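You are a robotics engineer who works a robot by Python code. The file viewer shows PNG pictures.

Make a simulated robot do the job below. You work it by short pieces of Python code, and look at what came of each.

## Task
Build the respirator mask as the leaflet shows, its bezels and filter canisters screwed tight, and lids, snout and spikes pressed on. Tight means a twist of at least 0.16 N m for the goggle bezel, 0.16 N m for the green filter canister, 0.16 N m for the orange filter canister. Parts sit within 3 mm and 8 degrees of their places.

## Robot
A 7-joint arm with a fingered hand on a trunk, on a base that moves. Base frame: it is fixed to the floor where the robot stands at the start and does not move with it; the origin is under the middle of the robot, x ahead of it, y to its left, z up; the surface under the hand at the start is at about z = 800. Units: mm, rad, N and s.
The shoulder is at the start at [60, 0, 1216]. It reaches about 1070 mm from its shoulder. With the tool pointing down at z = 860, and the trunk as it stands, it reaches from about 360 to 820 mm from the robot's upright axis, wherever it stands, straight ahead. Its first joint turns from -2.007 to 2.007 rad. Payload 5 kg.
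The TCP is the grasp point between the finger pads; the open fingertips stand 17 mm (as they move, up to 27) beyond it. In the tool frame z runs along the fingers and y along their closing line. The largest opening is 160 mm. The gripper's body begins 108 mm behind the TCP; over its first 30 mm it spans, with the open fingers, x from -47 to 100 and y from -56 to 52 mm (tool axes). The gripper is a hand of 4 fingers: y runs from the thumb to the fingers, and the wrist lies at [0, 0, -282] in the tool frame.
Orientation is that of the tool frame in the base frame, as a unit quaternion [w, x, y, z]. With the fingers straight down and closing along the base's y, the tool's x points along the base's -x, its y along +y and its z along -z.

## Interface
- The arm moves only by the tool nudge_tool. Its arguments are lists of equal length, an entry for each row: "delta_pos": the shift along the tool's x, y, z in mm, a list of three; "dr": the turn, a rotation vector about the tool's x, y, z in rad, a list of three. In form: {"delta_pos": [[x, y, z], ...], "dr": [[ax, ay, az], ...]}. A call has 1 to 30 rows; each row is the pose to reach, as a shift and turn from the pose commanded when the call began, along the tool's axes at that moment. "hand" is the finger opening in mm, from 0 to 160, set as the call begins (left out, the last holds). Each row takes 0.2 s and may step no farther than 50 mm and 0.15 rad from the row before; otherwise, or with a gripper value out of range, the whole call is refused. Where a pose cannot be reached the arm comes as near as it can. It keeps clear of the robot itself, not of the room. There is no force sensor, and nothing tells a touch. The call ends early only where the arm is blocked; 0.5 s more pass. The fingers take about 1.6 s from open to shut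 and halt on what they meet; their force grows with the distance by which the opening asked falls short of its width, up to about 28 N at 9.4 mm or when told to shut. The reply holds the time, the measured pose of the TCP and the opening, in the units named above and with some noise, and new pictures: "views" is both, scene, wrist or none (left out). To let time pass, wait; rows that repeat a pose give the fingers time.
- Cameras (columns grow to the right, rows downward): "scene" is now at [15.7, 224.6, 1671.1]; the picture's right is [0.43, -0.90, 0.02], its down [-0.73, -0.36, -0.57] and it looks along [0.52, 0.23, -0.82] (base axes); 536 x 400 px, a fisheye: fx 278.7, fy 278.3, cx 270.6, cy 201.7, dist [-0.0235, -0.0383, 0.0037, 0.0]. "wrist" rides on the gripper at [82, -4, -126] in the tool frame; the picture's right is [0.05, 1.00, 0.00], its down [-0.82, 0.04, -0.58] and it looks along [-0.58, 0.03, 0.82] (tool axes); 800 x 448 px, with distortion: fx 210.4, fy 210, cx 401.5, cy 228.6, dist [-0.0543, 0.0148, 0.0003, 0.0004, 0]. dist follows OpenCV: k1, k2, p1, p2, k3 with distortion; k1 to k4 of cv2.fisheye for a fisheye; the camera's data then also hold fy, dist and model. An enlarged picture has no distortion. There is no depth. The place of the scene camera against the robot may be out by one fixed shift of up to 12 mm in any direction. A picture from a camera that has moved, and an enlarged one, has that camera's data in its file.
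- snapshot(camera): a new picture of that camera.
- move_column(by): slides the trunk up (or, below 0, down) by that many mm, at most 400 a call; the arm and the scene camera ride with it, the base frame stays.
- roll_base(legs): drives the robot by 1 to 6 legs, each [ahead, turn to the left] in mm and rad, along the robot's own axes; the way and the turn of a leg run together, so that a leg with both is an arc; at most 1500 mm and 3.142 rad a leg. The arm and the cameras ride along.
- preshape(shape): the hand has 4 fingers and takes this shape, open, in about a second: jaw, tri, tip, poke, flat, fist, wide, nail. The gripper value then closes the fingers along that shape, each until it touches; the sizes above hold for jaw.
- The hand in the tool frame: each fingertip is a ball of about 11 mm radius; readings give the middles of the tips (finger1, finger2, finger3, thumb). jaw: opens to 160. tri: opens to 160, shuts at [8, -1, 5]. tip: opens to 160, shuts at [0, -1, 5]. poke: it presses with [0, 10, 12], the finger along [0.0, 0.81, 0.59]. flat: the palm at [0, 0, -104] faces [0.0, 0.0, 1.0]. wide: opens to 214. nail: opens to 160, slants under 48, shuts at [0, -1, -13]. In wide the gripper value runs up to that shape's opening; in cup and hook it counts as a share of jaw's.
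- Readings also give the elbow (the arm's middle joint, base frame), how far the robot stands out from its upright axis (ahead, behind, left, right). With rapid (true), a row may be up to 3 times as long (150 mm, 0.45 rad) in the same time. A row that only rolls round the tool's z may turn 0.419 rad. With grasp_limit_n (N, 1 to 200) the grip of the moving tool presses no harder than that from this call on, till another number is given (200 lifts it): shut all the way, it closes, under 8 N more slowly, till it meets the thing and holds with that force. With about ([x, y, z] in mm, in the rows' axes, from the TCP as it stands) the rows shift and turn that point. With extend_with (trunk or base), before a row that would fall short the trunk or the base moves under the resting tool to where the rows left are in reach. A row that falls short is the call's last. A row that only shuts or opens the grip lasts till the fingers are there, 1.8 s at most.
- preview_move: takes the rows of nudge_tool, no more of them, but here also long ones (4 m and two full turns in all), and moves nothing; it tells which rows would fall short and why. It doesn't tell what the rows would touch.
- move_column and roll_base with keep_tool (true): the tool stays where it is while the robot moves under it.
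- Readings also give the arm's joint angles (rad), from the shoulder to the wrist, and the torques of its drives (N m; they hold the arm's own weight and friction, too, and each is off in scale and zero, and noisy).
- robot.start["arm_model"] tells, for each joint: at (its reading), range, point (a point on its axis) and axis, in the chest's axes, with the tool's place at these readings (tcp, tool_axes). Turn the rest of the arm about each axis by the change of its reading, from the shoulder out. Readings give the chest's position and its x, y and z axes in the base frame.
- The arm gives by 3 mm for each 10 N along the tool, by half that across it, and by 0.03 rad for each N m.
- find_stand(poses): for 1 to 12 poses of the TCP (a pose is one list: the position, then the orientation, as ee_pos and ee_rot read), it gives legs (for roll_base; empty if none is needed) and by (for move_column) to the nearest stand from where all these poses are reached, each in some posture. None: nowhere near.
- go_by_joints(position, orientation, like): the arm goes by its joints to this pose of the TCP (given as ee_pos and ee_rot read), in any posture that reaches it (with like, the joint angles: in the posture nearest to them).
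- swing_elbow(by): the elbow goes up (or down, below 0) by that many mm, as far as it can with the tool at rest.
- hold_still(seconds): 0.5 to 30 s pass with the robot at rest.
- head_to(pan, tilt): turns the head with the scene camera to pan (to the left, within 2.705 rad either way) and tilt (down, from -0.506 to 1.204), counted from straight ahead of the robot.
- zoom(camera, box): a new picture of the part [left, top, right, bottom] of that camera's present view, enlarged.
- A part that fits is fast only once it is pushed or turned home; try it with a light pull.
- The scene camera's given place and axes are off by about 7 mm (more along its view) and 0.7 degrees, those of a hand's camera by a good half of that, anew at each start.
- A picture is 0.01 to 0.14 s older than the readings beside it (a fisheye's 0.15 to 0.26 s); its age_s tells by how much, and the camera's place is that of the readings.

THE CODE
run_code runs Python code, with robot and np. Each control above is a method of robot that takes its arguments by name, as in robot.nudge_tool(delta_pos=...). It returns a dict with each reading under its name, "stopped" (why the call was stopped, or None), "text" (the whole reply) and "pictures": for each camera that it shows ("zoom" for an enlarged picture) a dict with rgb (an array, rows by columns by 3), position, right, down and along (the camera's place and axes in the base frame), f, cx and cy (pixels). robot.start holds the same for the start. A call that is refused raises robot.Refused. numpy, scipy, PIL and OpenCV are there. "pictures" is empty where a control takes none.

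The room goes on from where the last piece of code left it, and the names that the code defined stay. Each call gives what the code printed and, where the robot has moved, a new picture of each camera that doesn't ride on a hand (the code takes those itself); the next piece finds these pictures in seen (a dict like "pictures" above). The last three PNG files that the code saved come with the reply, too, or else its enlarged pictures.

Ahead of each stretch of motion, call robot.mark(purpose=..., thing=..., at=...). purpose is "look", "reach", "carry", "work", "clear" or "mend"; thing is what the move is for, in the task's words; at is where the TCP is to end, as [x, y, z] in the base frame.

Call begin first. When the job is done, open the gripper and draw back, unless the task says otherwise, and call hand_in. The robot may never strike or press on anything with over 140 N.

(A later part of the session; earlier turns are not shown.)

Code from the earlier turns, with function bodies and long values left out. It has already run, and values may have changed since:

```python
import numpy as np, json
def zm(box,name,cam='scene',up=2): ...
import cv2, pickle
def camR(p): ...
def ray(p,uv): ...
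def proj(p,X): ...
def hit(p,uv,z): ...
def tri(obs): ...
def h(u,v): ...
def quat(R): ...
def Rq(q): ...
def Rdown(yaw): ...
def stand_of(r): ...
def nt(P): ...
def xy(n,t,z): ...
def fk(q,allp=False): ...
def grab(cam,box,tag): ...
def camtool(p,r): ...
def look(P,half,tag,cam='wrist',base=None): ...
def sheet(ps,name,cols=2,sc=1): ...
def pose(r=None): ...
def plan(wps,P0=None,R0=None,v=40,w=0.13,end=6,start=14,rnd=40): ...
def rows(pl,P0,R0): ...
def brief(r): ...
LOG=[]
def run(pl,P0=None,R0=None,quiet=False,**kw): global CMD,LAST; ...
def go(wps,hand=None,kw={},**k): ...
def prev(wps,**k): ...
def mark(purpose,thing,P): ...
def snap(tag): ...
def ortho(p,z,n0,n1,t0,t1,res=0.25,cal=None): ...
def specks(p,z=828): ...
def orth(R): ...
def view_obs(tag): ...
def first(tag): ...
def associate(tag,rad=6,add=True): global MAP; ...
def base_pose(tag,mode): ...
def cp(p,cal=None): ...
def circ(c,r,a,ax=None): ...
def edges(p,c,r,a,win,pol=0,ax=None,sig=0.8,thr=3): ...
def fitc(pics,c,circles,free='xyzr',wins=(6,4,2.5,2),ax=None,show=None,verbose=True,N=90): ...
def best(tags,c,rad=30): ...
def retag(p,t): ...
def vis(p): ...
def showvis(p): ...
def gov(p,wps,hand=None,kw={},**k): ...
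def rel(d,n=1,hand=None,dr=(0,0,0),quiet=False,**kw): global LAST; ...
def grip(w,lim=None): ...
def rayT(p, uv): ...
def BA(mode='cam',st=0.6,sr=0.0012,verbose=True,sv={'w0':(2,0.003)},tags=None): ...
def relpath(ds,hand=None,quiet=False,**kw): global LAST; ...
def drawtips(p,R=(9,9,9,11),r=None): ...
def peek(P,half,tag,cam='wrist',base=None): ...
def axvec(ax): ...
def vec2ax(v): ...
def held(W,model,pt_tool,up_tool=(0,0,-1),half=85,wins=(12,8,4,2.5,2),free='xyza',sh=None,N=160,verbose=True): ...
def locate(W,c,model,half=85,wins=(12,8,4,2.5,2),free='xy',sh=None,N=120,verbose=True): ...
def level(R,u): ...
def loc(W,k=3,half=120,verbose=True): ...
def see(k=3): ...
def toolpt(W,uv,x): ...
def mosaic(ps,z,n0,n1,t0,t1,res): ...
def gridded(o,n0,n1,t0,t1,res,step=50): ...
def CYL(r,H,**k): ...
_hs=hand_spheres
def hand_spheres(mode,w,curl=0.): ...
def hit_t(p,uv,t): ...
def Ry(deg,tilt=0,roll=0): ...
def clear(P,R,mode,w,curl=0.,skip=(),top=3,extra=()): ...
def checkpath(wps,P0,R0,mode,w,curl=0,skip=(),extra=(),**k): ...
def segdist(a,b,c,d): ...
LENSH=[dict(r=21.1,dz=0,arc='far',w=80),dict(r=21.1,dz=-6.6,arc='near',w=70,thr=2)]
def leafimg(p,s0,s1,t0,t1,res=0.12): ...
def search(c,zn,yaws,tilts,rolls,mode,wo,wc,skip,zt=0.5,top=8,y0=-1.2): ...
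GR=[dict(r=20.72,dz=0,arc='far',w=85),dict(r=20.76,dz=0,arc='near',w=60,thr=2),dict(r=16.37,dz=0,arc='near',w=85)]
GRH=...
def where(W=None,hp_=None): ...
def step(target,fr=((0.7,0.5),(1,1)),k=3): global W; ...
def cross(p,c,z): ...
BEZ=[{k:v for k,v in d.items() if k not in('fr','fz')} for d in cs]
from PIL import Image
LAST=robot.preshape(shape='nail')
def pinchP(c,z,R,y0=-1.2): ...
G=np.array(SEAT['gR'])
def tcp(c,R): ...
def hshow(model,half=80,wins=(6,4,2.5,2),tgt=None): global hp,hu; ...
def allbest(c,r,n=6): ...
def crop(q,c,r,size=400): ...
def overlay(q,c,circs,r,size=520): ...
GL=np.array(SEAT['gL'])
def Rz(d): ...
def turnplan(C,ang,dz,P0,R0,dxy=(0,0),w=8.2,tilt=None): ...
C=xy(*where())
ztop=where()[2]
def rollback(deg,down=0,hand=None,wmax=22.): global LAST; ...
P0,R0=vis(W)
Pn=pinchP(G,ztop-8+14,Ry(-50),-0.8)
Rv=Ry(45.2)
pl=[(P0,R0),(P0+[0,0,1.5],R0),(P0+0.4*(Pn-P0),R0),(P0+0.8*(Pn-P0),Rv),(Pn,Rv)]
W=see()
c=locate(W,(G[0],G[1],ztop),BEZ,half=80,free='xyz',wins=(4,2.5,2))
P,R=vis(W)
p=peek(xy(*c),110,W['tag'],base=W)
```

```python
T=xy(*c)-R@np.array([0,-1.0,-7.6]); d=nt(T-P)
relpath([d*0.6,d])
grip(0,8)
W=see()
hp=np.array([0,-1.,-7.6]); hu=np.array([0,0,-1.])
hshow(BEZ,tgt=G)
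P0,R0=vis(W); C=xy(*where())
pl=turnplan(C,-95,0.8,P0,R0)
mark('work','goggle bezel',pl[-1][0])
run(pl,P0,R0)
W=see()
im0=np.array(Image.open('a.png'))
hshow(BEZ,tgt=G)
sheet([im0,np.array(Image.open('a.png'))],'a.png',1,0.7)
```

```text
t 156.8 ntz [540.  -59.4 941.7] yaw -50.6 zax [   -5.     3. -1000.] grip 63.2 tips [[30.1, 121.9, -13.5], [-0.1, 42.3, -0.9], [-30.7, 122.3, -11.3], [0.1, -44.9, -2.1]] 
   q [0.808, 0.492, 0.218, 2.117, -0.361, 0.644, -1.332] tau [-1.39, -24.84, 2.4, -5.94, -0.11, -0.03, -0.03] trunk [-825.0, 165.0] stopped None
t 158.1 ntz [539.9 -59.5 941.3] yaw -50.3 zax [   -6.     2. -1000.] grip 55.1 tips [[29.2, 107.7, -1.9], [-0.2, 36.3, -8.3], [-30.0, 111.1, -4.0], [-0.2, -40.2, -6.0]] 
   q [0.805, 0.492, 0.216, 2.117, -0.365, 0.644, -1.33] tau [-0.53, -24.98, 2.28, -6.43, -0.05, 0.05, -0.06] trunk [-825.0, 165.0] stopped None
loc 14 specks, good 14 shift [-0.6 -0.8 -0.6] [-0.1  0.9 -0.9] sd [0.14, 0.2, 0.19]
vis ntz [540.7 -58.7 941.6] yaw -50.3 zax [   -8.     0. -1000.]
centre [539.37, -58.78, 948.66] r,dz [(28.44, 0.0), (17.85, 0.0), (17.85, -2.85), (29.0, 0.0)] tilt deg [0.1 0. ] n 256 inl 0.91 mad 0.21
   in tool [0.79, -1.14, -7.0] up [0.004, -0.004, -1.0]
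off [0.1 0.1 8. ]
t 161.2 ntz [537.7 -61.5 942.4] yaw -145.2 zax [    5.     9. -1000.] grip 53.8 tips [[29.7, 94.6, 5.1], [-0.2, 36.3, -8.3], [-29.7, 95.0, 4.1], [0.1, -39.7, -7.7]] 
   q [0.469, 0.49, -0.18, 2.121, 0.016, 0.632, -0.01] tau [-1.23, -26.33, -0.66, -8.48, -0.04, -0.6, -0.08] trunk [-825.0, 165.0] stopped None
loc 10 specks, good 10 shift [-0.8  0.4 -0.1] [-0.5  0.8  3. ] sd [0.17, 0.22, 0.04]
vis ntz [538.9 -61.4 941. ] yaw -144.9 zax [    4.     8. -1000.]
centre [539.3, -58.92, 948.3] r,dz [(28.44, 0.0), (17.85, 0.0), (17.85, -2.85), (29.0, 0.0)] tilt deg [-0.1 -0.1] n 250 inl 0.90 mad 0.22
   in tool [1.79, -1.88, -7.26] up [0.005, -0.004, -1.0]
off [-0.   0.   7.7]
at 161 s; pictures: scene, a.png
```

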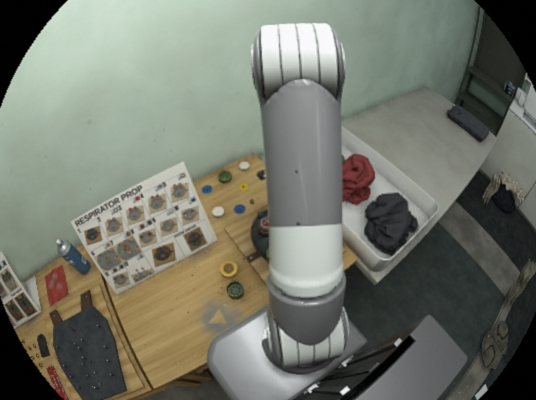

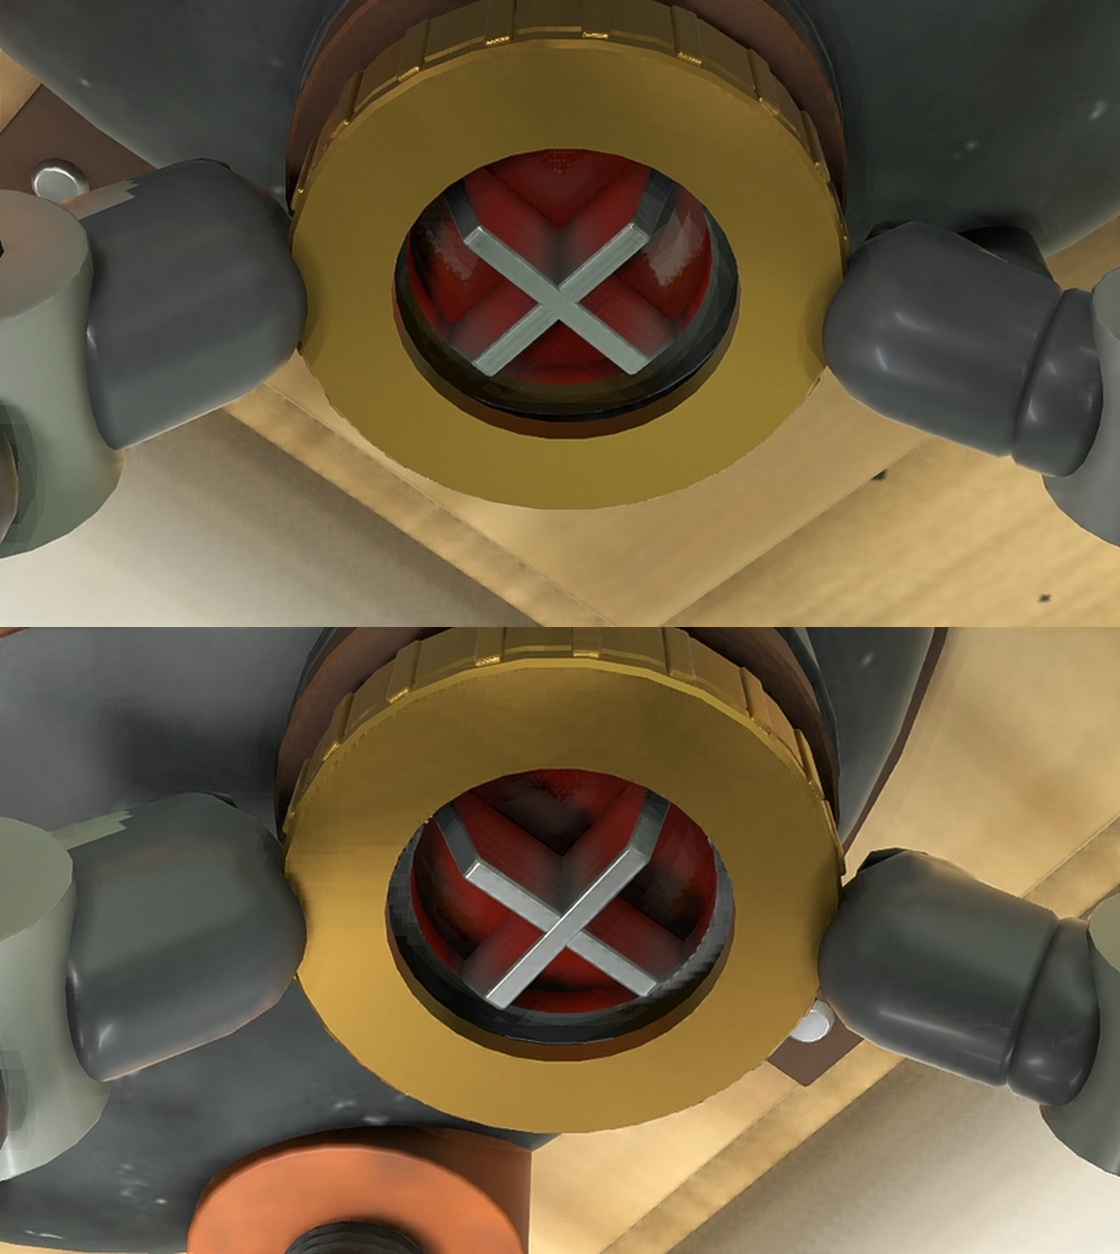

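```python
def turn(ang,dz,want=(0,-1.0),**kw):
    """turn the held cap; the hand is recentred on it during the first rows"""
    global W
    P0,R0=vis(W); C=xy(*where()); e=R0@np.array([hp[0]-want[0],hp[1]-want[1],0])
    pl=turnplan(C,ang,dz,P0,R0); N=len(pl)
    pl=[(P+(R@R0.T)@e*min(1,(i+1)/min(N,4)),R) for i,(P,R) in enumerate(pl)]
    mark('work',THING,pl[-1][0])
    run(pl,P0,R0,**kw); W=see()
THING='goggle bezel'
turn(-90,1.6)
hshow(BEZ,tgt=G)
```

```text
t 164.2 ntz [537.1 -59.3 940. ] yaw 124.6 zax [    8.    -3. -1000.] grip 53.4 tips [[29.7, 94.6, 5.1], [-0.2, 36.3, -8.3], [-29.7, 95.0, 4.1], [0.2, -39.6, -8.6]] 
   q [0.141, 0.546, -0.553, 2.133, 0.346, 0.679, 1.262] tau [-0.47, -23.88, -4.36, -8.1, -0.06, -1.31, -0.03] trunk [-825.0, 165.0] stopped None
loc 21 specks, good 21 shift [-0.1  0.  -0.4] [0.7 0.3 1. ] sd [0.06, 0.09, 0.12]
vis ntz [537.8 -60.1 940.1] yaw 124.8 zax [    9.    -4. -1000.]
centre [539.22, -58.92, 945.21] r,dz [(28.44, 0.0), (17.85, 0.0), (17.85, -2.85), (29.0, 0.0)] tilt deg [0.7 3.2] n 91 inl 0.53 mad 0.77
   in tool [-0.13, -1.82, -5.09] up [-0.031, -0.048, -0.998]
off [-0.1 -0.   4.6]
at 164 s; pictures: scene, a.png
```

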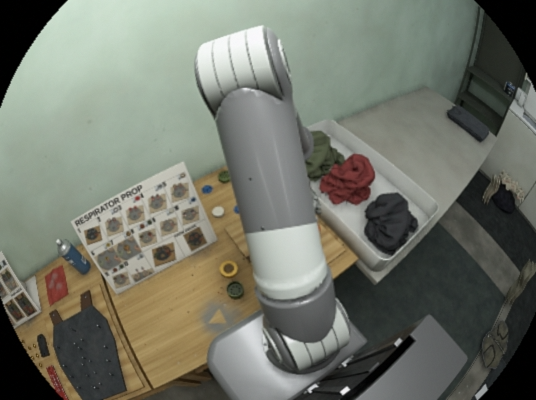

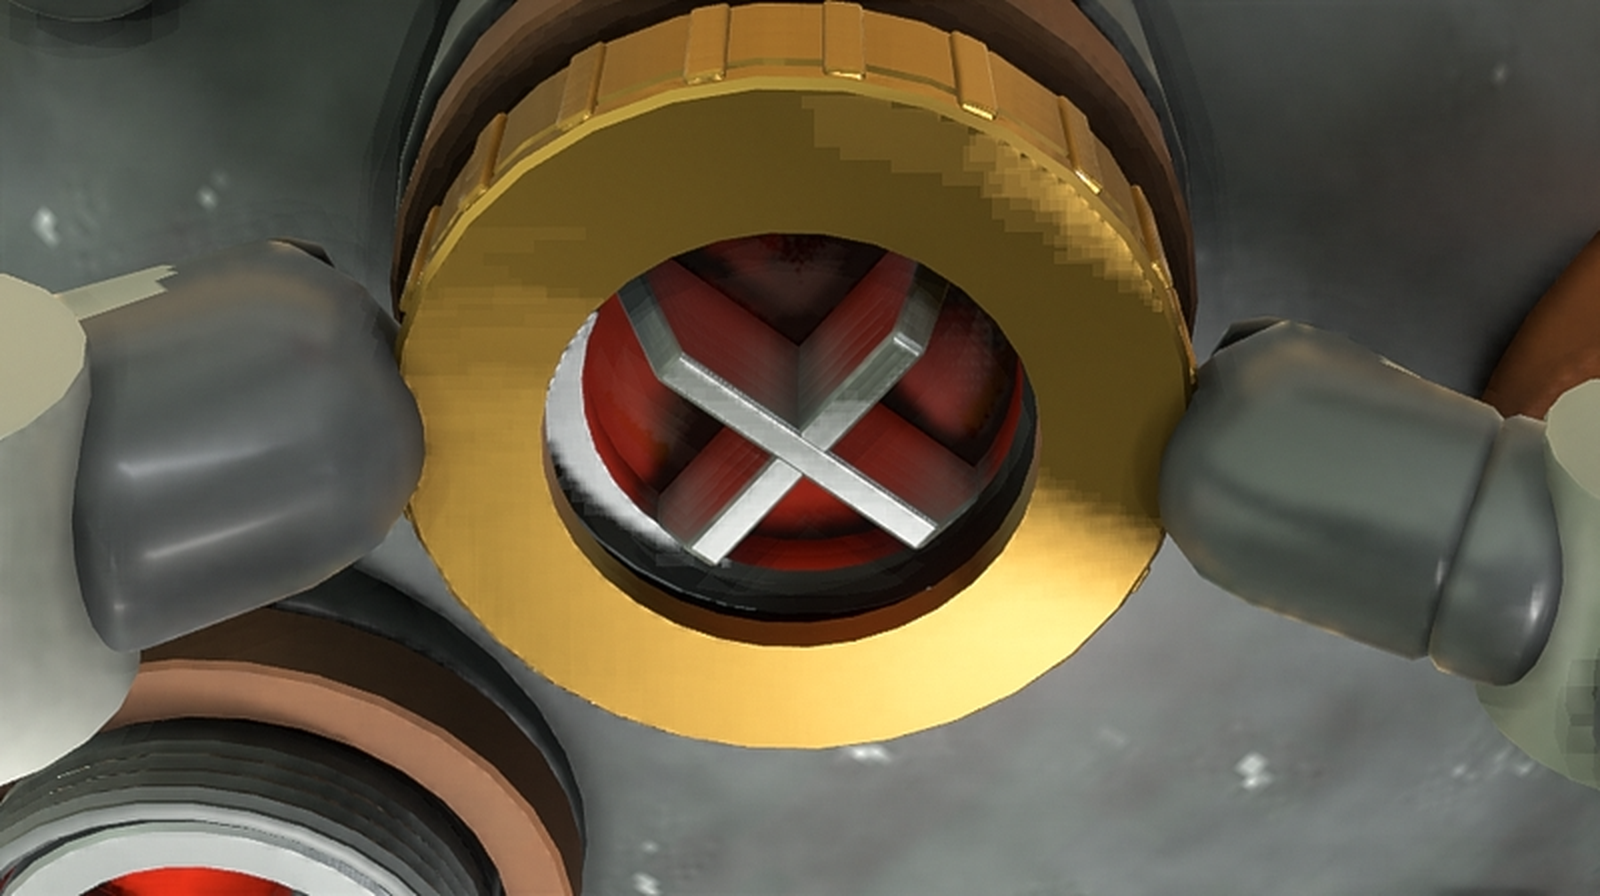

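```python
def capfit(model,c0,half=80,wins=(6,4,2.5,2),show=True):
    global hp,hu
    q=cp(peek(xy(*c0),half,W['tag'],base=W))
    c=fitc([q],c0,model,free='xyz',wins=wins,N=160)[0]
    P,R=vis(W); hp=R.T@(xy(*c)-P); hu=R.T@np.array([0,0,1.]); print('  in tool',hp.round(2).tolist())
    if show: Image.fromarray(q['rgb']).resize((1600,896),Image.LANCZOS).save('a.png')
    return c,q
c,q=capfit(BEZ,(G[0],G[1],947.8))
def ribphase(q,c,r,dz,a0=None,span=50,per=15):
    """angle (deg, bench frame) of the rib pattern on the wall facing the camera"""
    v=nt(q['position'])-c; am=np.degrees(np.arctan2(v[1],v[0])); a=np.arange(am-span,am+span,0.25)
    S=0
    for d in dz:
        U=proj(q,np.array([xy(c[0]+r*np.cos(np.radians(x)),c[1]+r*np.sin(np.radians(x)),c[2]+d) for x in a]))
        g=cv2.remap(q['rgb'].astype(np.float32).mean(2),U[:,0].astype(np.float32)[None],U[:,1].astype(np.float32)[None],cv2.INTER_LINEAR)[0]; S=S+g
    return a,S
print([ (r['t'],r['joint torques'][6]) for r in LOG[-10:]])
```

```text
centre [539.04, -58.82, 947.8] r,dz [(28.44, 0.0), (17.85, 0.0), (17.85, -2.85), (29.0, 0.0)]  n 257 inl 0.84 mad 0.28
  in tool [-0.3, -1.74, -7.68]
[(140.9, -0.04), (142.0, 0.0), (145.1, -0.02), (149.8, 0.01), (152.0, -0.05), (156.0, -0.12), (156.8, -0.03), (158.1, -0.06), (161.2, -0.08), (164.2, -0.03)]
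at 164 s; pictures: a.png
```

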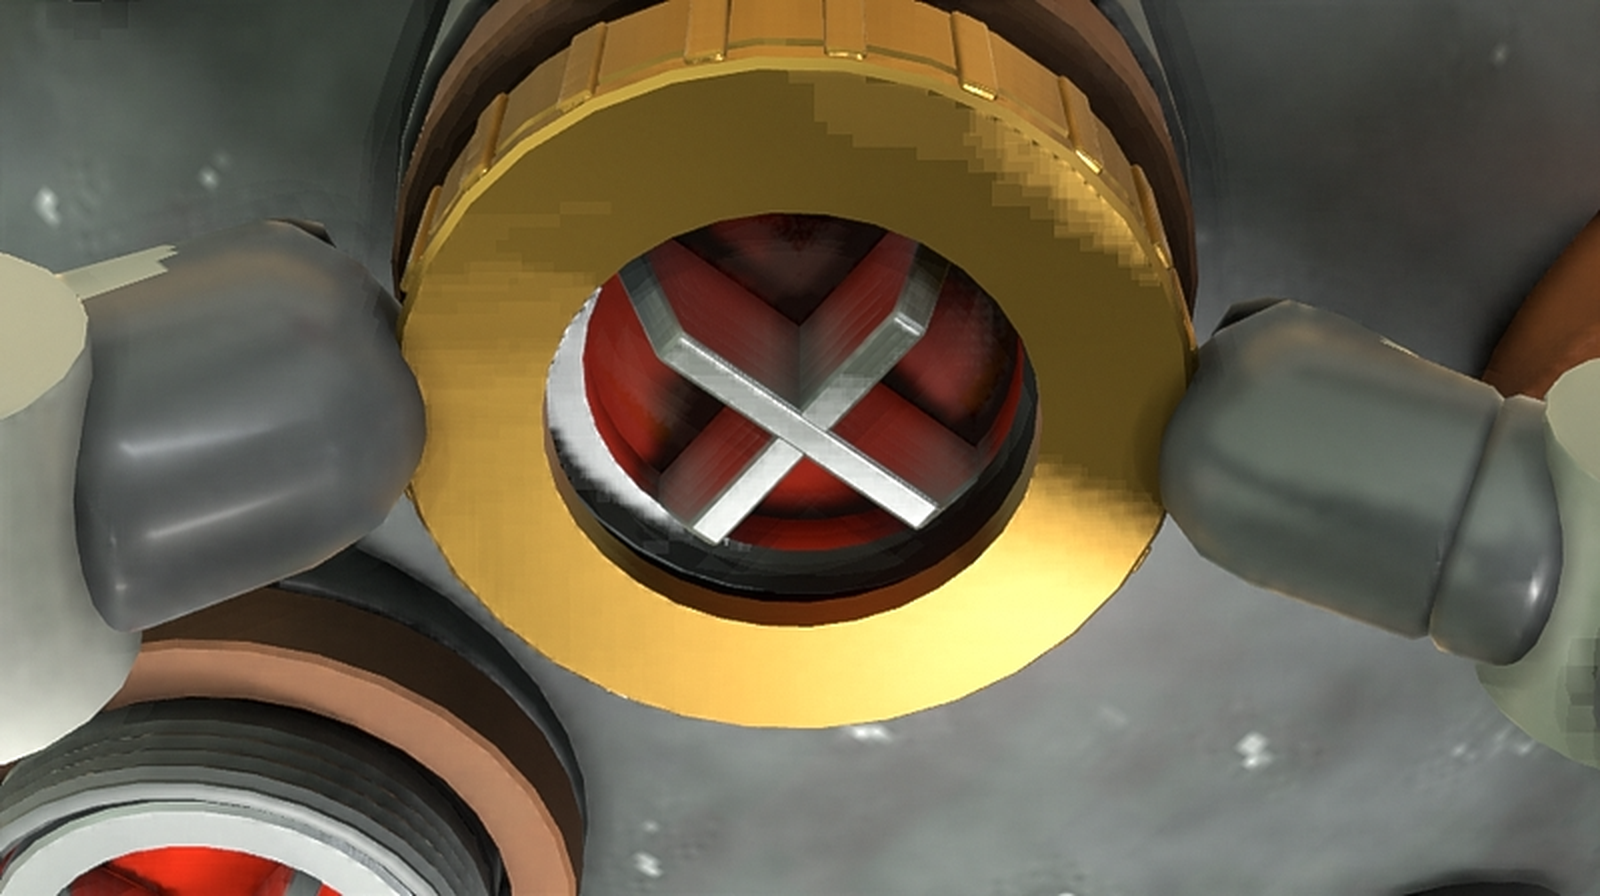

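```python
ql=cp(look(xy(GL[0],GL[1],938),60,W['tag'],base=W))
print(GR,GRH,LENSH)
sheet([overlay(ql,(GL[0],GL[1],938),[(25,940.7)],32,800),overlay(ql,(GL[0],GL[1],938),[],32,800)],'a.png',2,1)
```

```text
[{'r': 20.72, 'dz': 0, 'arc': 'far', 'w': 85}, {'r': 20.76, 'dz': 0, 'arc': 'near', 'w': 60, 'thr': 2}, {'r': 16.37, 'dz': 0, 'arc': 'near', 'w': 85}] [{'r': 20.72, 'dz': 0, 'arc': 'far', 'w': 25}, {'r': 20.72, 'dz': 0, 'arc': 'near', 'w': 60, 'thr': 2}, {'r': 16.37, 'dz': 0, 'arc': 'near', 'w': 60}, {'r': 16.37, 'dz': 0, 'arc': 'far', 'w': 22, 'thr': 2}] [{'r': 21.1, 'dz': 0, 'arc': 'far', 'w': 80}, {'r': 21.1, 'dz': -6.6, 'arc': 'near', 'w': 70, 'thr': 2}]
at 164 s; pictures: a.png
```

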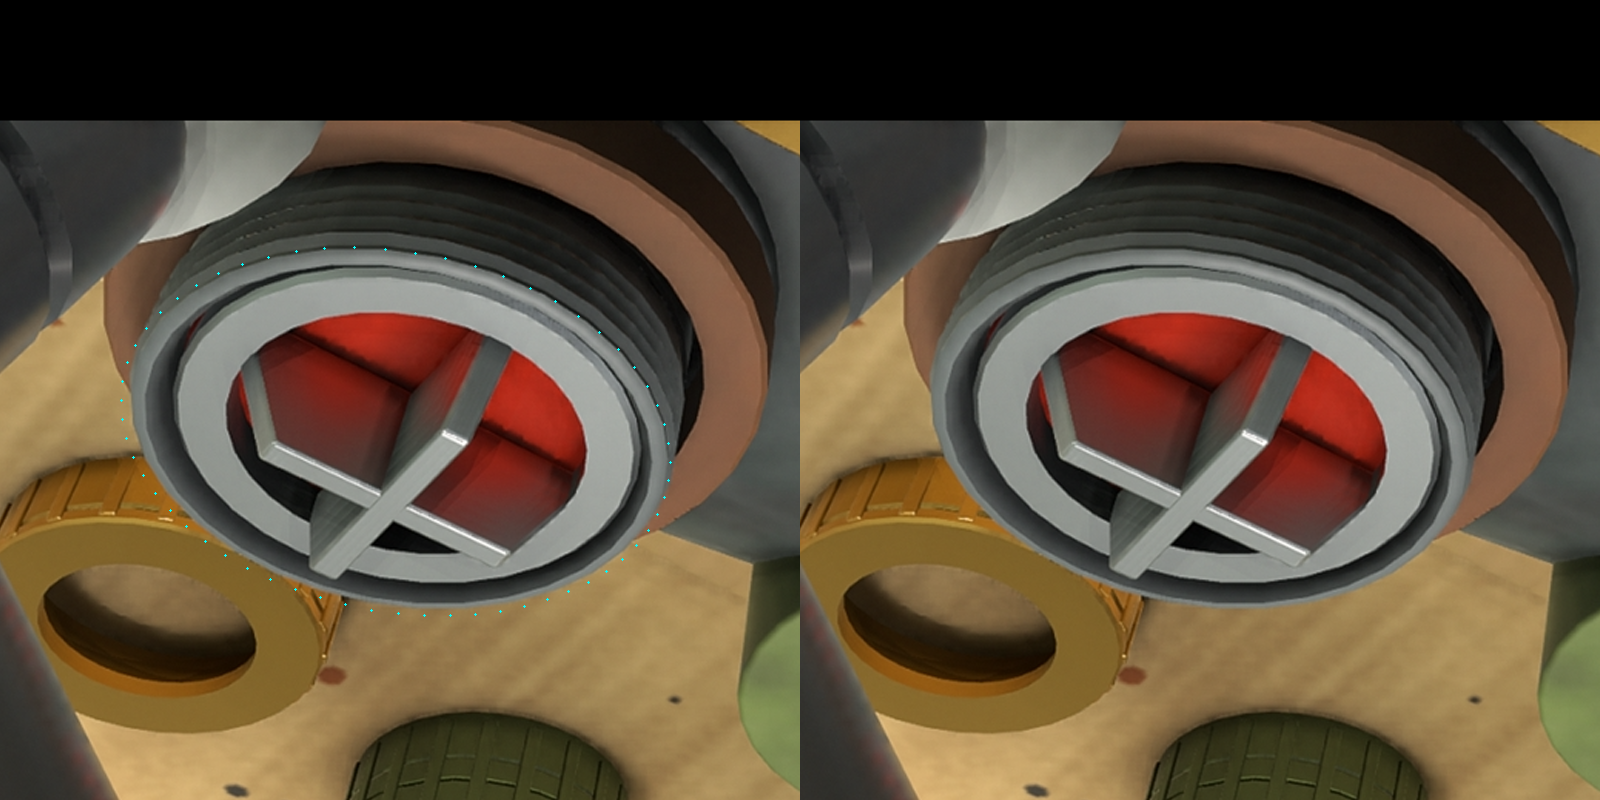

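```python
turn(-80,0.6,want=(0,-1.3))
c,q=capfit(BEZ,(G[0],G[1],947.4))
```

```text
t 166.9 ntz [537.6 -56.9 939.6] yaw 44.7 zax [   -5.    -5. -1000.] grip 53.2 tips [[29.7, 94.6, 5.1], [-0.2, 36.3, -8.3], [-29.7, 95.0, 4.1], [0.2, -39.6, -8.6]] 
   q [-0.168, 0.712, -0.925, 2.129, 0.642, 0.862, 2.34] tau [-1.31, -22.21, -6.04, -5.32, -0.09, 0.1, -0.02] trunk [-825.0, 165.0] stopped None
loc 17 specks, good 17 shift [ 0.2 -0.6  0.3] [0.8 0.9 1.1] sd [0.14, 0.18, 0.2]
vis ntz [538.7 -57.3 939.6] yaw 44.9 zax [   -3.    -8. -1000.]
centre [539.12, -58.68, 947.33] r,dz [(28.44, 0.0), (17.85, 0.0), (17.85, -2.85), (29.0, 0.0)]  n 255 inl 0.85 mad 0.30
  in tool [0.77, -1.29, -7.76]
at 167 s; pictures: scene, a.png
```

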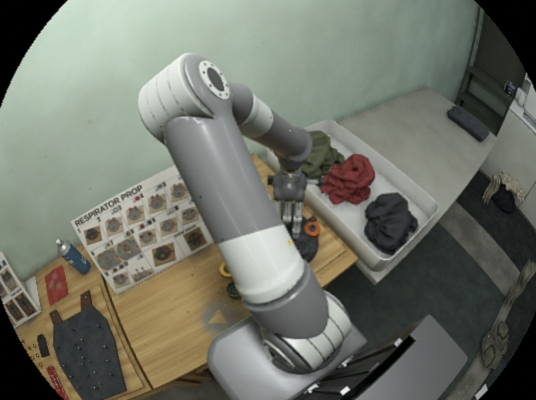

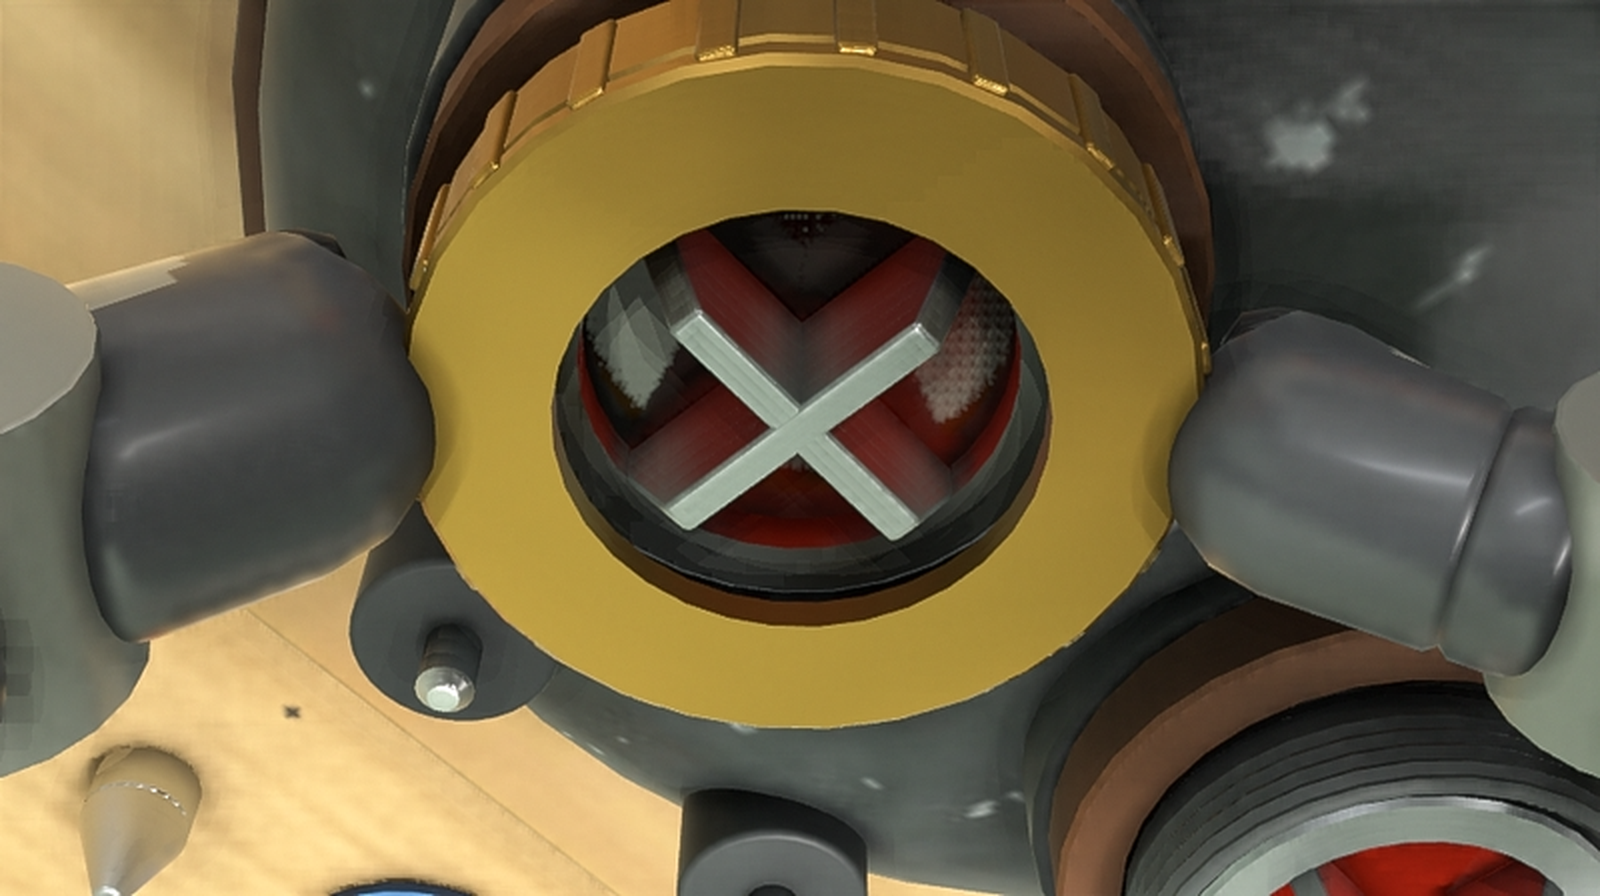

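```python
_hs_old=_hs
def _hs(mode,w,curl=0.):
    S=_hs_old(mode,w,curl)
    if mode=='jaw' and curl:   # side fingers close farther on a round thing
        S=[s for s in S if not s[0].startswith('side')]
        S2=_hs_old('jaw',max(w-18*curl,0),0); S+=[s for s in S2 if s[0].startswith('side')]
    return S
for yaw in (62,30,0,-30,-90,-150,-180,-210,-270):
    R=Ry(yaw); print(yaw,clear(pinchP(G,948.3,R),R,'jaw',55,1,skip=('gR',),top=3),clear(pinchP(G,944.7,R),R,'jaw',55,1,skip=('gR',),top=3))
R=Ry(62); print(clear(pinchP(G,954,R),R,'jaw',160,0,skip=('gR',)),clear(pinchP(G,948.3,R),R,'jaw',72,0,skip=('gR',)))
P0,R0=vis(W)
th=-np.radians(377)*np.linspace(0,1,20)[1:]
print(robot.preview_move(delta_pos=[[0,0,-14.]]*19,dr=[[0,0,float(t)] for t in th])['text'])
```

```text
62 [('thumb/gRb', 5.7), ('finger/gRb', 5.7), ('side/gRb', 7.4)] [('thumb/gRb', 2.4), ('finger/gRb', 2.5), ('side/gRb', 4.5)]
30 [('thumb/gRb', 5.7), ('finger/gRb', 5.7), ('side/gL', 6.6)] [('thumb/gRb', 2.4), ('finger/gRb', 2.5), ('side/gRb', 4.5)]
0 [('thumb/gRb', 5.7), ('finger/gRb', 5.7), ('side/gRb', 7.4)] [('thumb/gRb', 2.4), ('finger/gRb', 2.5), ('side/gRb', 4.5)]
-30 [('thumb/gRb', 5.7), ('finger/gRb', 5.8), ('side/gRb', 7.4)] [('thumb/gRb', 2.4), ('finger/gRb', 2.5), ('side/gRb', 4.5)]
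-90 [('thumb/gRb', 5.7), ('finger/gRb', 5.8), ('side/gRb', 7.4)] [('thumb/gRb', 2.4), ('finger/gRb', 2.5), ('side/gRb', 4.5)]
-150 [('thumb/gRb', 5.7), ('finger/gRb', 5.8), ('side/gRb', 7.4)] [('thumb/gRb', 2.4), ('finger/gRb', 2.5), ('side/gRb', 4.6)]
-180 [('thumbnail/gLb', 5.6), ('thumb/gRb', 5.7), ('finger/gRb', 5.8)] [('thumb/gRb', 2.4), ('finger/gRb', 2.5), ('thumbnail/gLb', 4.5)]
-210 [('thumb/gRb', 5.7), ('finger/gRb', 5.8), ('side/gRb', 7.4)] [('thumb/gRb', 2.4), ('finger/gRb', 2.5), ('side/gRb', 4.5)]
-270 [('thumb/gRb', 5.7), ('finger/gRb', 5.8), ('side/gRb', 7.4)] [('thumb/gRb', 2.4), ('finger/gRb', 2.5), ('side/gRb', 4.5)]
[('sidenail/sseat', 19.0), ('fingernail/sseat', 20.1), ('side/dome', 20.9)] [('sidenail/dome', 8.3), ('fingernail/dome', 9.4), ('thumb/gRb', 10.2)]
every row is in reach
fingertips at the last pose, as now bent (base frame): [[435.0, 82.0, 949.0], [498.0, 99.0, 961.0], [447.0, 141.0, 949.0], [572.0, 82.0, 962.0]]
at 167 s; pictures: scene
```

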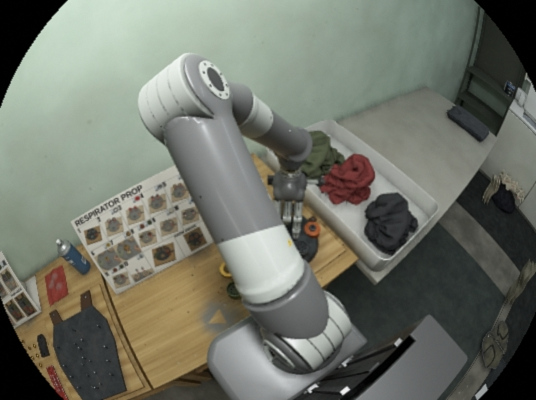

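```python
def lift_roll(up,deg,hand,down=0,wmax=22.,lead=(0,0.12,0.45,0.8,1)):
    global LAST
    A=abs(deg)
    for N in range(1,40):
        st=np.array([min(wmax,9*(i+1),6*1.8**(N-1-i)) for i in range(N)])
        if st.sum()>=A: break
    th=-np.radians(deg)*np.cumsum(st)/st.sum()
    dp=[[0,0,-float(up*f)] for f in lead]; dr=[[0,0,0.]]*len(lead)
    dp+=[[0,0,-float(up)]]*N; dr+=[[0,0,float(t)] for t in th]
    if down:
        for f in (0.55,1): dp.append([0,0,float(down*f-up)]); dr.append(dr[-1])
    print(len(dp),'rows')
    r=robot.nudge_tool(delta_pos=dp,dr=dr,hand=float(hand),grasp_limit_n=200); LAST=r; LOG.append(r)
    if r['stopped']: print(r['text'])
    brief(r); return r
mark('reach','goggle bezel',pinchP(G,948.3,Ry(62)))
lift_roll(16,377,65)
LAST=robot.preshape(shape='jaw'); LOG.append(LAST); brief(LAST)
W=see()
c,q=capfit(BEZ,(G[0],G[1],947.3))
look(xy(604,-16,905),70,W['tag'],base=W)
print(LAST['text'])
```

```text
25 rows
t 173.2 ntz [538.5 -57.6 956. ] yaw 61.7 zax [   -3.    -8. -1000.] grip 64.2 tips [[29.8, 123.8, -15.0], [0.2, 42.8, 1.4], [-29.7, 118.9, -10.0], [0.2, -44.8, -1.6]] 
   q [1.218, 0.555, 0.703, 2.131, -0.805, 0.764, -2.972] tau [-1.35, -22.87, 5.41, -5.95, -0.07, -0.01, -0.04] trunk [-825.0, 165.0] stopped None
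t 174.1 ntz [538.5 -57.8 956. ] yaw 61.7 zax [    0.   -11. -1000.] grip 159.4 tips [[30.1, 92.4, 6.2], [0.3, 87.2, 7.1], [-29.8, 91.3, 6.2], [0.5, -91.4, 5.4]] 
   q [1.218, 0.555, 0.702, 2.131, -0.803, 0.763, -2.969] tau [-0.89, -22.62, 5.76, -6.04, -0.1, 0.05, -0.07] trunk [-825.0, 165.0] stopped None
loc 21 specks, good 21 shift [-0.1 -0.4  1.3] [ 0.6 -0.7  0.8] sd [0.11, 0.12, 0.15]
vis ntz [538.  -57.7 955.8] yaw 61.7 zax [   -1.    -9. -1000.]
centre [539.06, -58.8, 947.41] r,dz [(28.44, 0.0), (17.85, 0.0), (17.85, -2.85), (29.0, 0.0)]  n 251 inl 0.79 mad 0.27
  in tool [0.37, -1.39, 8.35]
t: 174.1
ee_pos: [534.0, 90.6, 956.0]
ee_rot: [-0.002, -0.626, 0.78, -0.005]
grip_width: 159.4
shape: jaw
fingertips: [[30.1, 92.4, 6.2], [0.3, 87.2, 7.1], [-29.8, 91.3, 6.2], [0.5, -91.4, 5.4]]
joint angles: [1.218, 0.555, 0.702, 2.131, -0.803, 0.763, -2.969]
joint torques: [-0.89, -22.62, 5.76, -6.04, -0.1, 0.05, -0.07]
elbow: [269.7, 78.0, 1529.2]
trunk travel left (down, up): [-825.0, 165.0]
robot x, y, heading: [56.2, 240.1, 0.25]
stands out: [527.0, 302.0, 345.0, 360.0]
chest position: [59.3, 236.7, 1215.8]
chest axes: [[0.9699, 0.2436, 0.0], [-0.2436, 0.9699, 0.0001], [0.0001, -0.0001, 1.0]]
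head pan, tilt: [-0.6, 0.902]
at 174 s; pictures: scene, a.png
```

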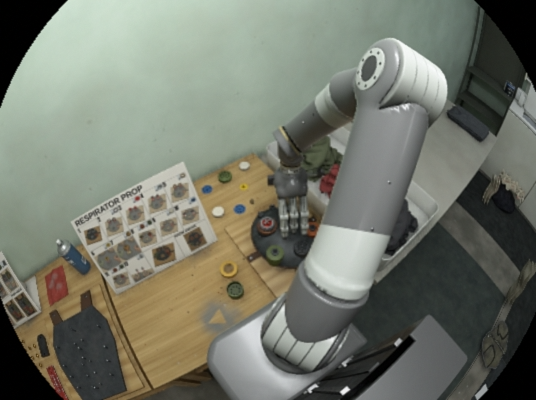

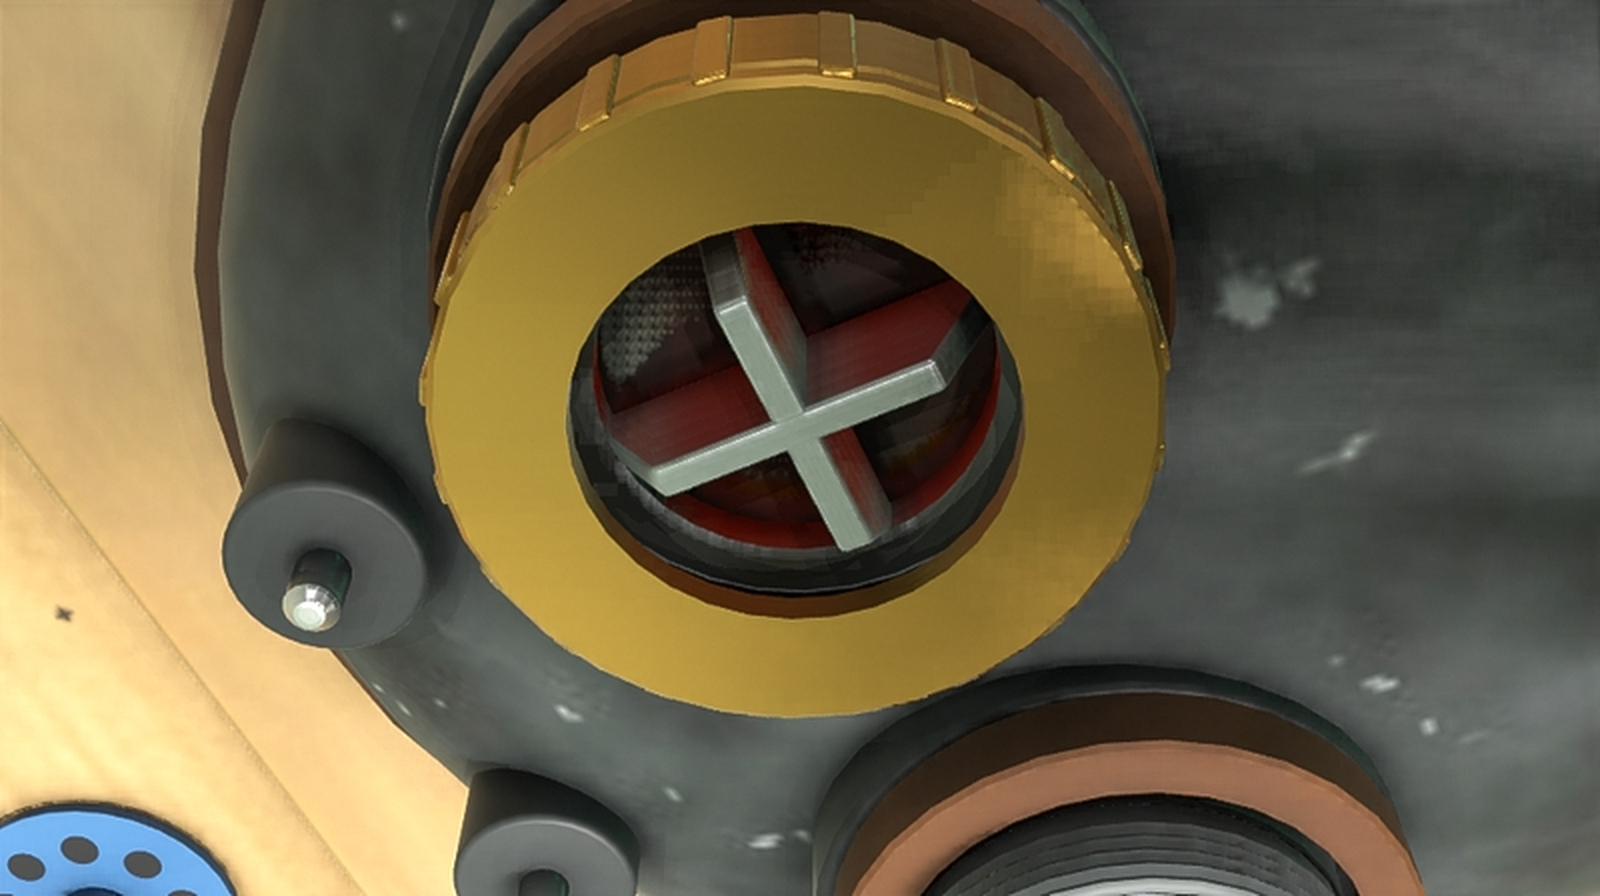

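```python
P,R=vis(W); d=nt(R@(hp-np.array([0,0.3,1.0])))
relpath([d*f for f in (0.15,0.4,0.7,0.9,1)],hand=68)
grip(0,9)
W=see()
c,q=capfit(BEZ,(G[0],G[1],947.3),half=100)
```

```text
t 175.6 ntz [539.9 -58.8 949.6] yaw 61.7 zax [   -2.   -10. -1000.] grip 85.2 tips [[29.9, 47.3, 6.1], [-0.3, 48.9, 7.0], [-29.8, 47.0, 6.0], [0.2, -58.9, 4.4]] 
   q [1.244, 0.59, 0.737, 2.124, -0.867, 0.773, -2.922] tau [-1.05, -22.83, 6.52, -5.74, -0.11, 0.0, -0.11] trunk [-825.0, 165.0] stopped None
t 177.5 ntz [539.2 -59.6 949.5] yaw 61.7 zax [   -1.    -7. -1000.] grip 42.1 tips [[30.8, 21.3, 6.8], [0.1, 38.2, 6.8], [-30.4, 25.5, 7.4], [0.5, -38.7, 5.0]] 
   q [1.246, 0.59, 0.737, 2.124, -0.866, 0.773, -2.925] tau [-0.92, -23.04, 6.49, -5.91, -0.16, -0.23, -0.05] trunk [-825.0, 165.0] stopped None
loc 21 specks, good 21 shift [-0.1  0.  -0.3] [-0.7  0.6 -0.3] sd [0.11, 0.12, 0.15]
vis ntz [539.  -59.5 948.9] yaw 61.8 zax [   -1.    -9. -1000.]
centre [539.09, -58.77, 947.5] r,dz [(28.44, 0.0), (17.85, 0.0), (17.85, -2.85), (29.0, 0.0)]  n 253 inl 0.85 mad 0.21
  in tool [-0.67, 0.31, 1.4]
at 177 s; pictures: scene, a.png
```

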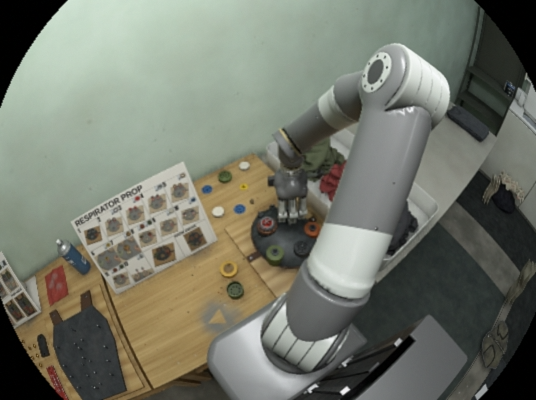

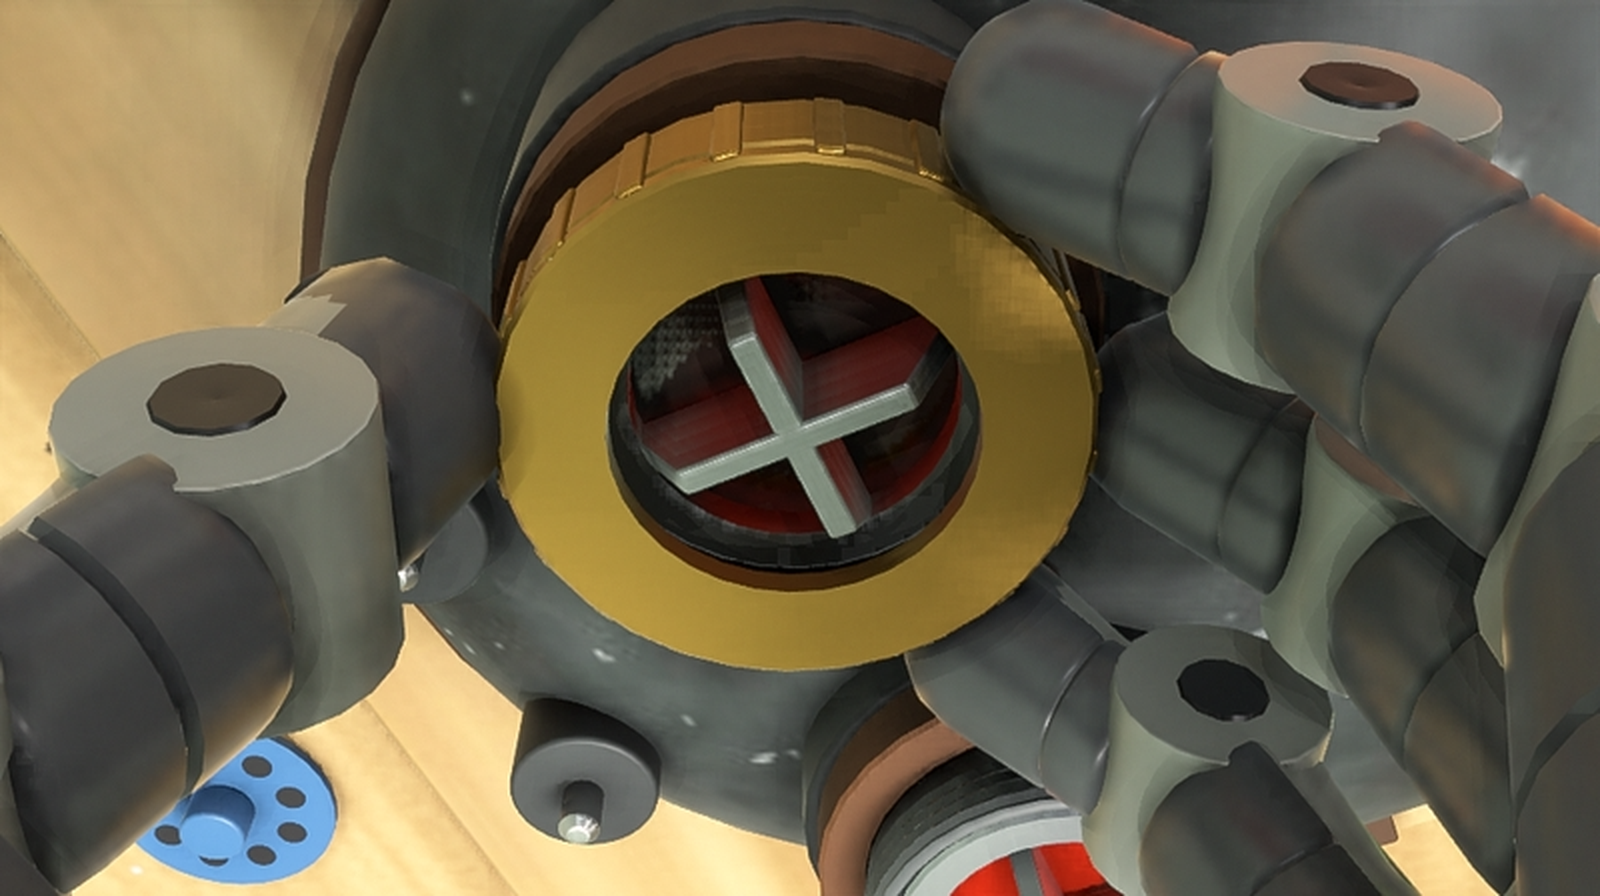

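```python
def screw(model,c0,total,chunk=120,want=(0,0.3),pitch=2.23,lim=None,tmax=0.12,zwant=None):
    done=0; c=np.array(c0,float)
    while done<total-1:
        a=min(chunk,total-done)
        if total-done-a<30: a=total-done
        dz=pitch*a/360
        turn(-a,dz,want=want,**({} if lim is None else dict(grasp_limit_n=lim)))
        done+=a; z0=c[2]
        c,q=capfit(model,(c0[0],c0[1],c[2]-dz),half=100)
        tq=LAST['joint torques'][6]; print('== done',done,'top %.2f'%c[2],'tau7',tq)
        if LAST['stopped'] or tq>tmax or z0-c[2]<dz-0.55 or np.hypot(*(c[:2]-np.array(c0[:2])))>1: break
    return c
c=screw(BEZ,(G[0],G[1],947.4),360,lim=6.5)
print(LAST['text'])
```

```text
t 181.2 ntz [538.7 -59.6 948.1] yaw -58.5 zax [   -7.     0. -1000.] grip 41.2 tips [[29.5, 20.8, 5.9], [0.3, 37.2, 6.1], [-29.5, 22.5, 7.0], [0.1, -38.4, 4.7]] 
   q [0.885, 0.487, 0.307, 2.121, -0.44, 0.67, -1.138] tau [-2.59, -24.37, 4.59, -6.55, 0.49, -0.13, -0.09] trunk [-825.0, 165.0] stopped None
loc 9 specks, good 9 shift [-1.   0.1  0.4] [0.  0.9 2.2] sd [0.18, 0.21, 0.38]
vis ntz [539.3 -58.1 947.5] yaw -58.3 zax [   -7.     1. -1000.]
centre [539.37, -58.65, 946.3] r,dz [(28.44, 0.0), (17.85, 0.0), (17.85, -2.85), (29.0, 0.0)]  n 262 inl 0.90 mad 0.18
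  in tool [-0.53, -0.27, 1.16]
== done 120 top 946.30 tau7 -0.09
t 185.0 ntz [538.4 -59.5 948.2] yaw -178.3 zax [    4.    14. -1000.] grip 40.7 tips [[29.5, 20.8, 5.9], [0.0, 37.8, 7.2], [-29.5, 22.5, 7.0], [0.1, -38.4, 4.7]] 
   q [0.468, 0.475, -0.178, 2.124, 0.009, 0.649, 0.567] tau [-1.26, -24.52, -0.43, -6.78, -0.11, -0.09, -0.07] trunk [-825.0, 165.0] stopped None
loc 17 specks, good 17 shift [-0.5  0.7  0.3] [0.5 1.2 2.5] sd [0.13, 0.09, 0.14]
vis ntz [539.7 -59.  947.1] yaw -178.0 zax [    4.    14. -1000.]
centre [539.2, -58.98, 945.74] r,dz [(28.44, 0.0), (17.85, 0.0), (17.85, -2.85), (29.0, 0.0)]  n 258 inl 0.90 mad 0.22
  in tool [-0.52, 0.01, 1.34]
== done 240 top 945.74 tau7 -0.07
t 188.7 ntz [538.5 -58.7 947.8] yaw 61.6 zax [   10.   -13. -1000.] grip 40.7 tips [[29.5, 20.8, 5.9], [0.0, 37.8, 7.2], [-29.5, 22.5, 7.0], [0.1, -38.4, 4.7]] 
   q [-0.007, 0.581, -0.721, 2.138, 0.461, 0.733, 2.246] tau [-1.59, -21.63, -3.73, -4.36, -0.23, 0.5, -0.02] trunk [-825.0, 165.0] stopped None
loc 15 specks, good 15 shift [0.2 1.4 0.7] [1.8 1.2 3. ] sd [0.12, 0.2, 0.2]
vis ntz [538.8 -58.9 946.6] yaw 61.9 zax [   11.   -16. -1000.]
centre [539.06, -58.69, 945.46] r,dz [(28.44, 0.0), (17.85, 0.0), (17.85, -2.85), (29.0, 0.0)]  n 262 inl 0.89 mad 0.20
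  in tool [-0.31, -0.09, 1.15]
== done 360 top 945.46 tau7 -0.02
t: 188.7
ee_pos: [534.2, 89.7, 947.8]
ee_rot: [0.002, -0.625, 0.781, -0.008]
grip_width: 40.7
shape: jaw
fingertips: [[29.5, 20.8, 5.9], [0.0, 37.8, 7.2], [-29.5, 22.5, 7.0], [0.1, -38.4, 4.7]]
joint angles: [-0.007, 0.581, -0.721, 2.138, 0.461, 0.733, 2.246]
joint torques: [-1.59, -21.63, -3.73, -4.36, -0.23, 0.5, -0.02]
elbow: [351.1, 286.2, 1522.9]
joints allow a turn about the tool's z of: [2.094, -6.283]
trunk travel left (down, up): [-825.0, 165.0]
robot x, y, heading: [56.3, 240.1, 0.25]
stands out: [510.0, 302.0, 345.0, 360.0]
chest position: [57.8, 238.3, 1215.0]
chest axes: [[0.9699, 0.2436, -0.0003], [-0.2436, 0.9699, 0.0001], [0.0003, 0.0, 1.0]]
head pan, tilt: [-0.6, 0.902]
at 189 s; pictures: scene, a.png
```

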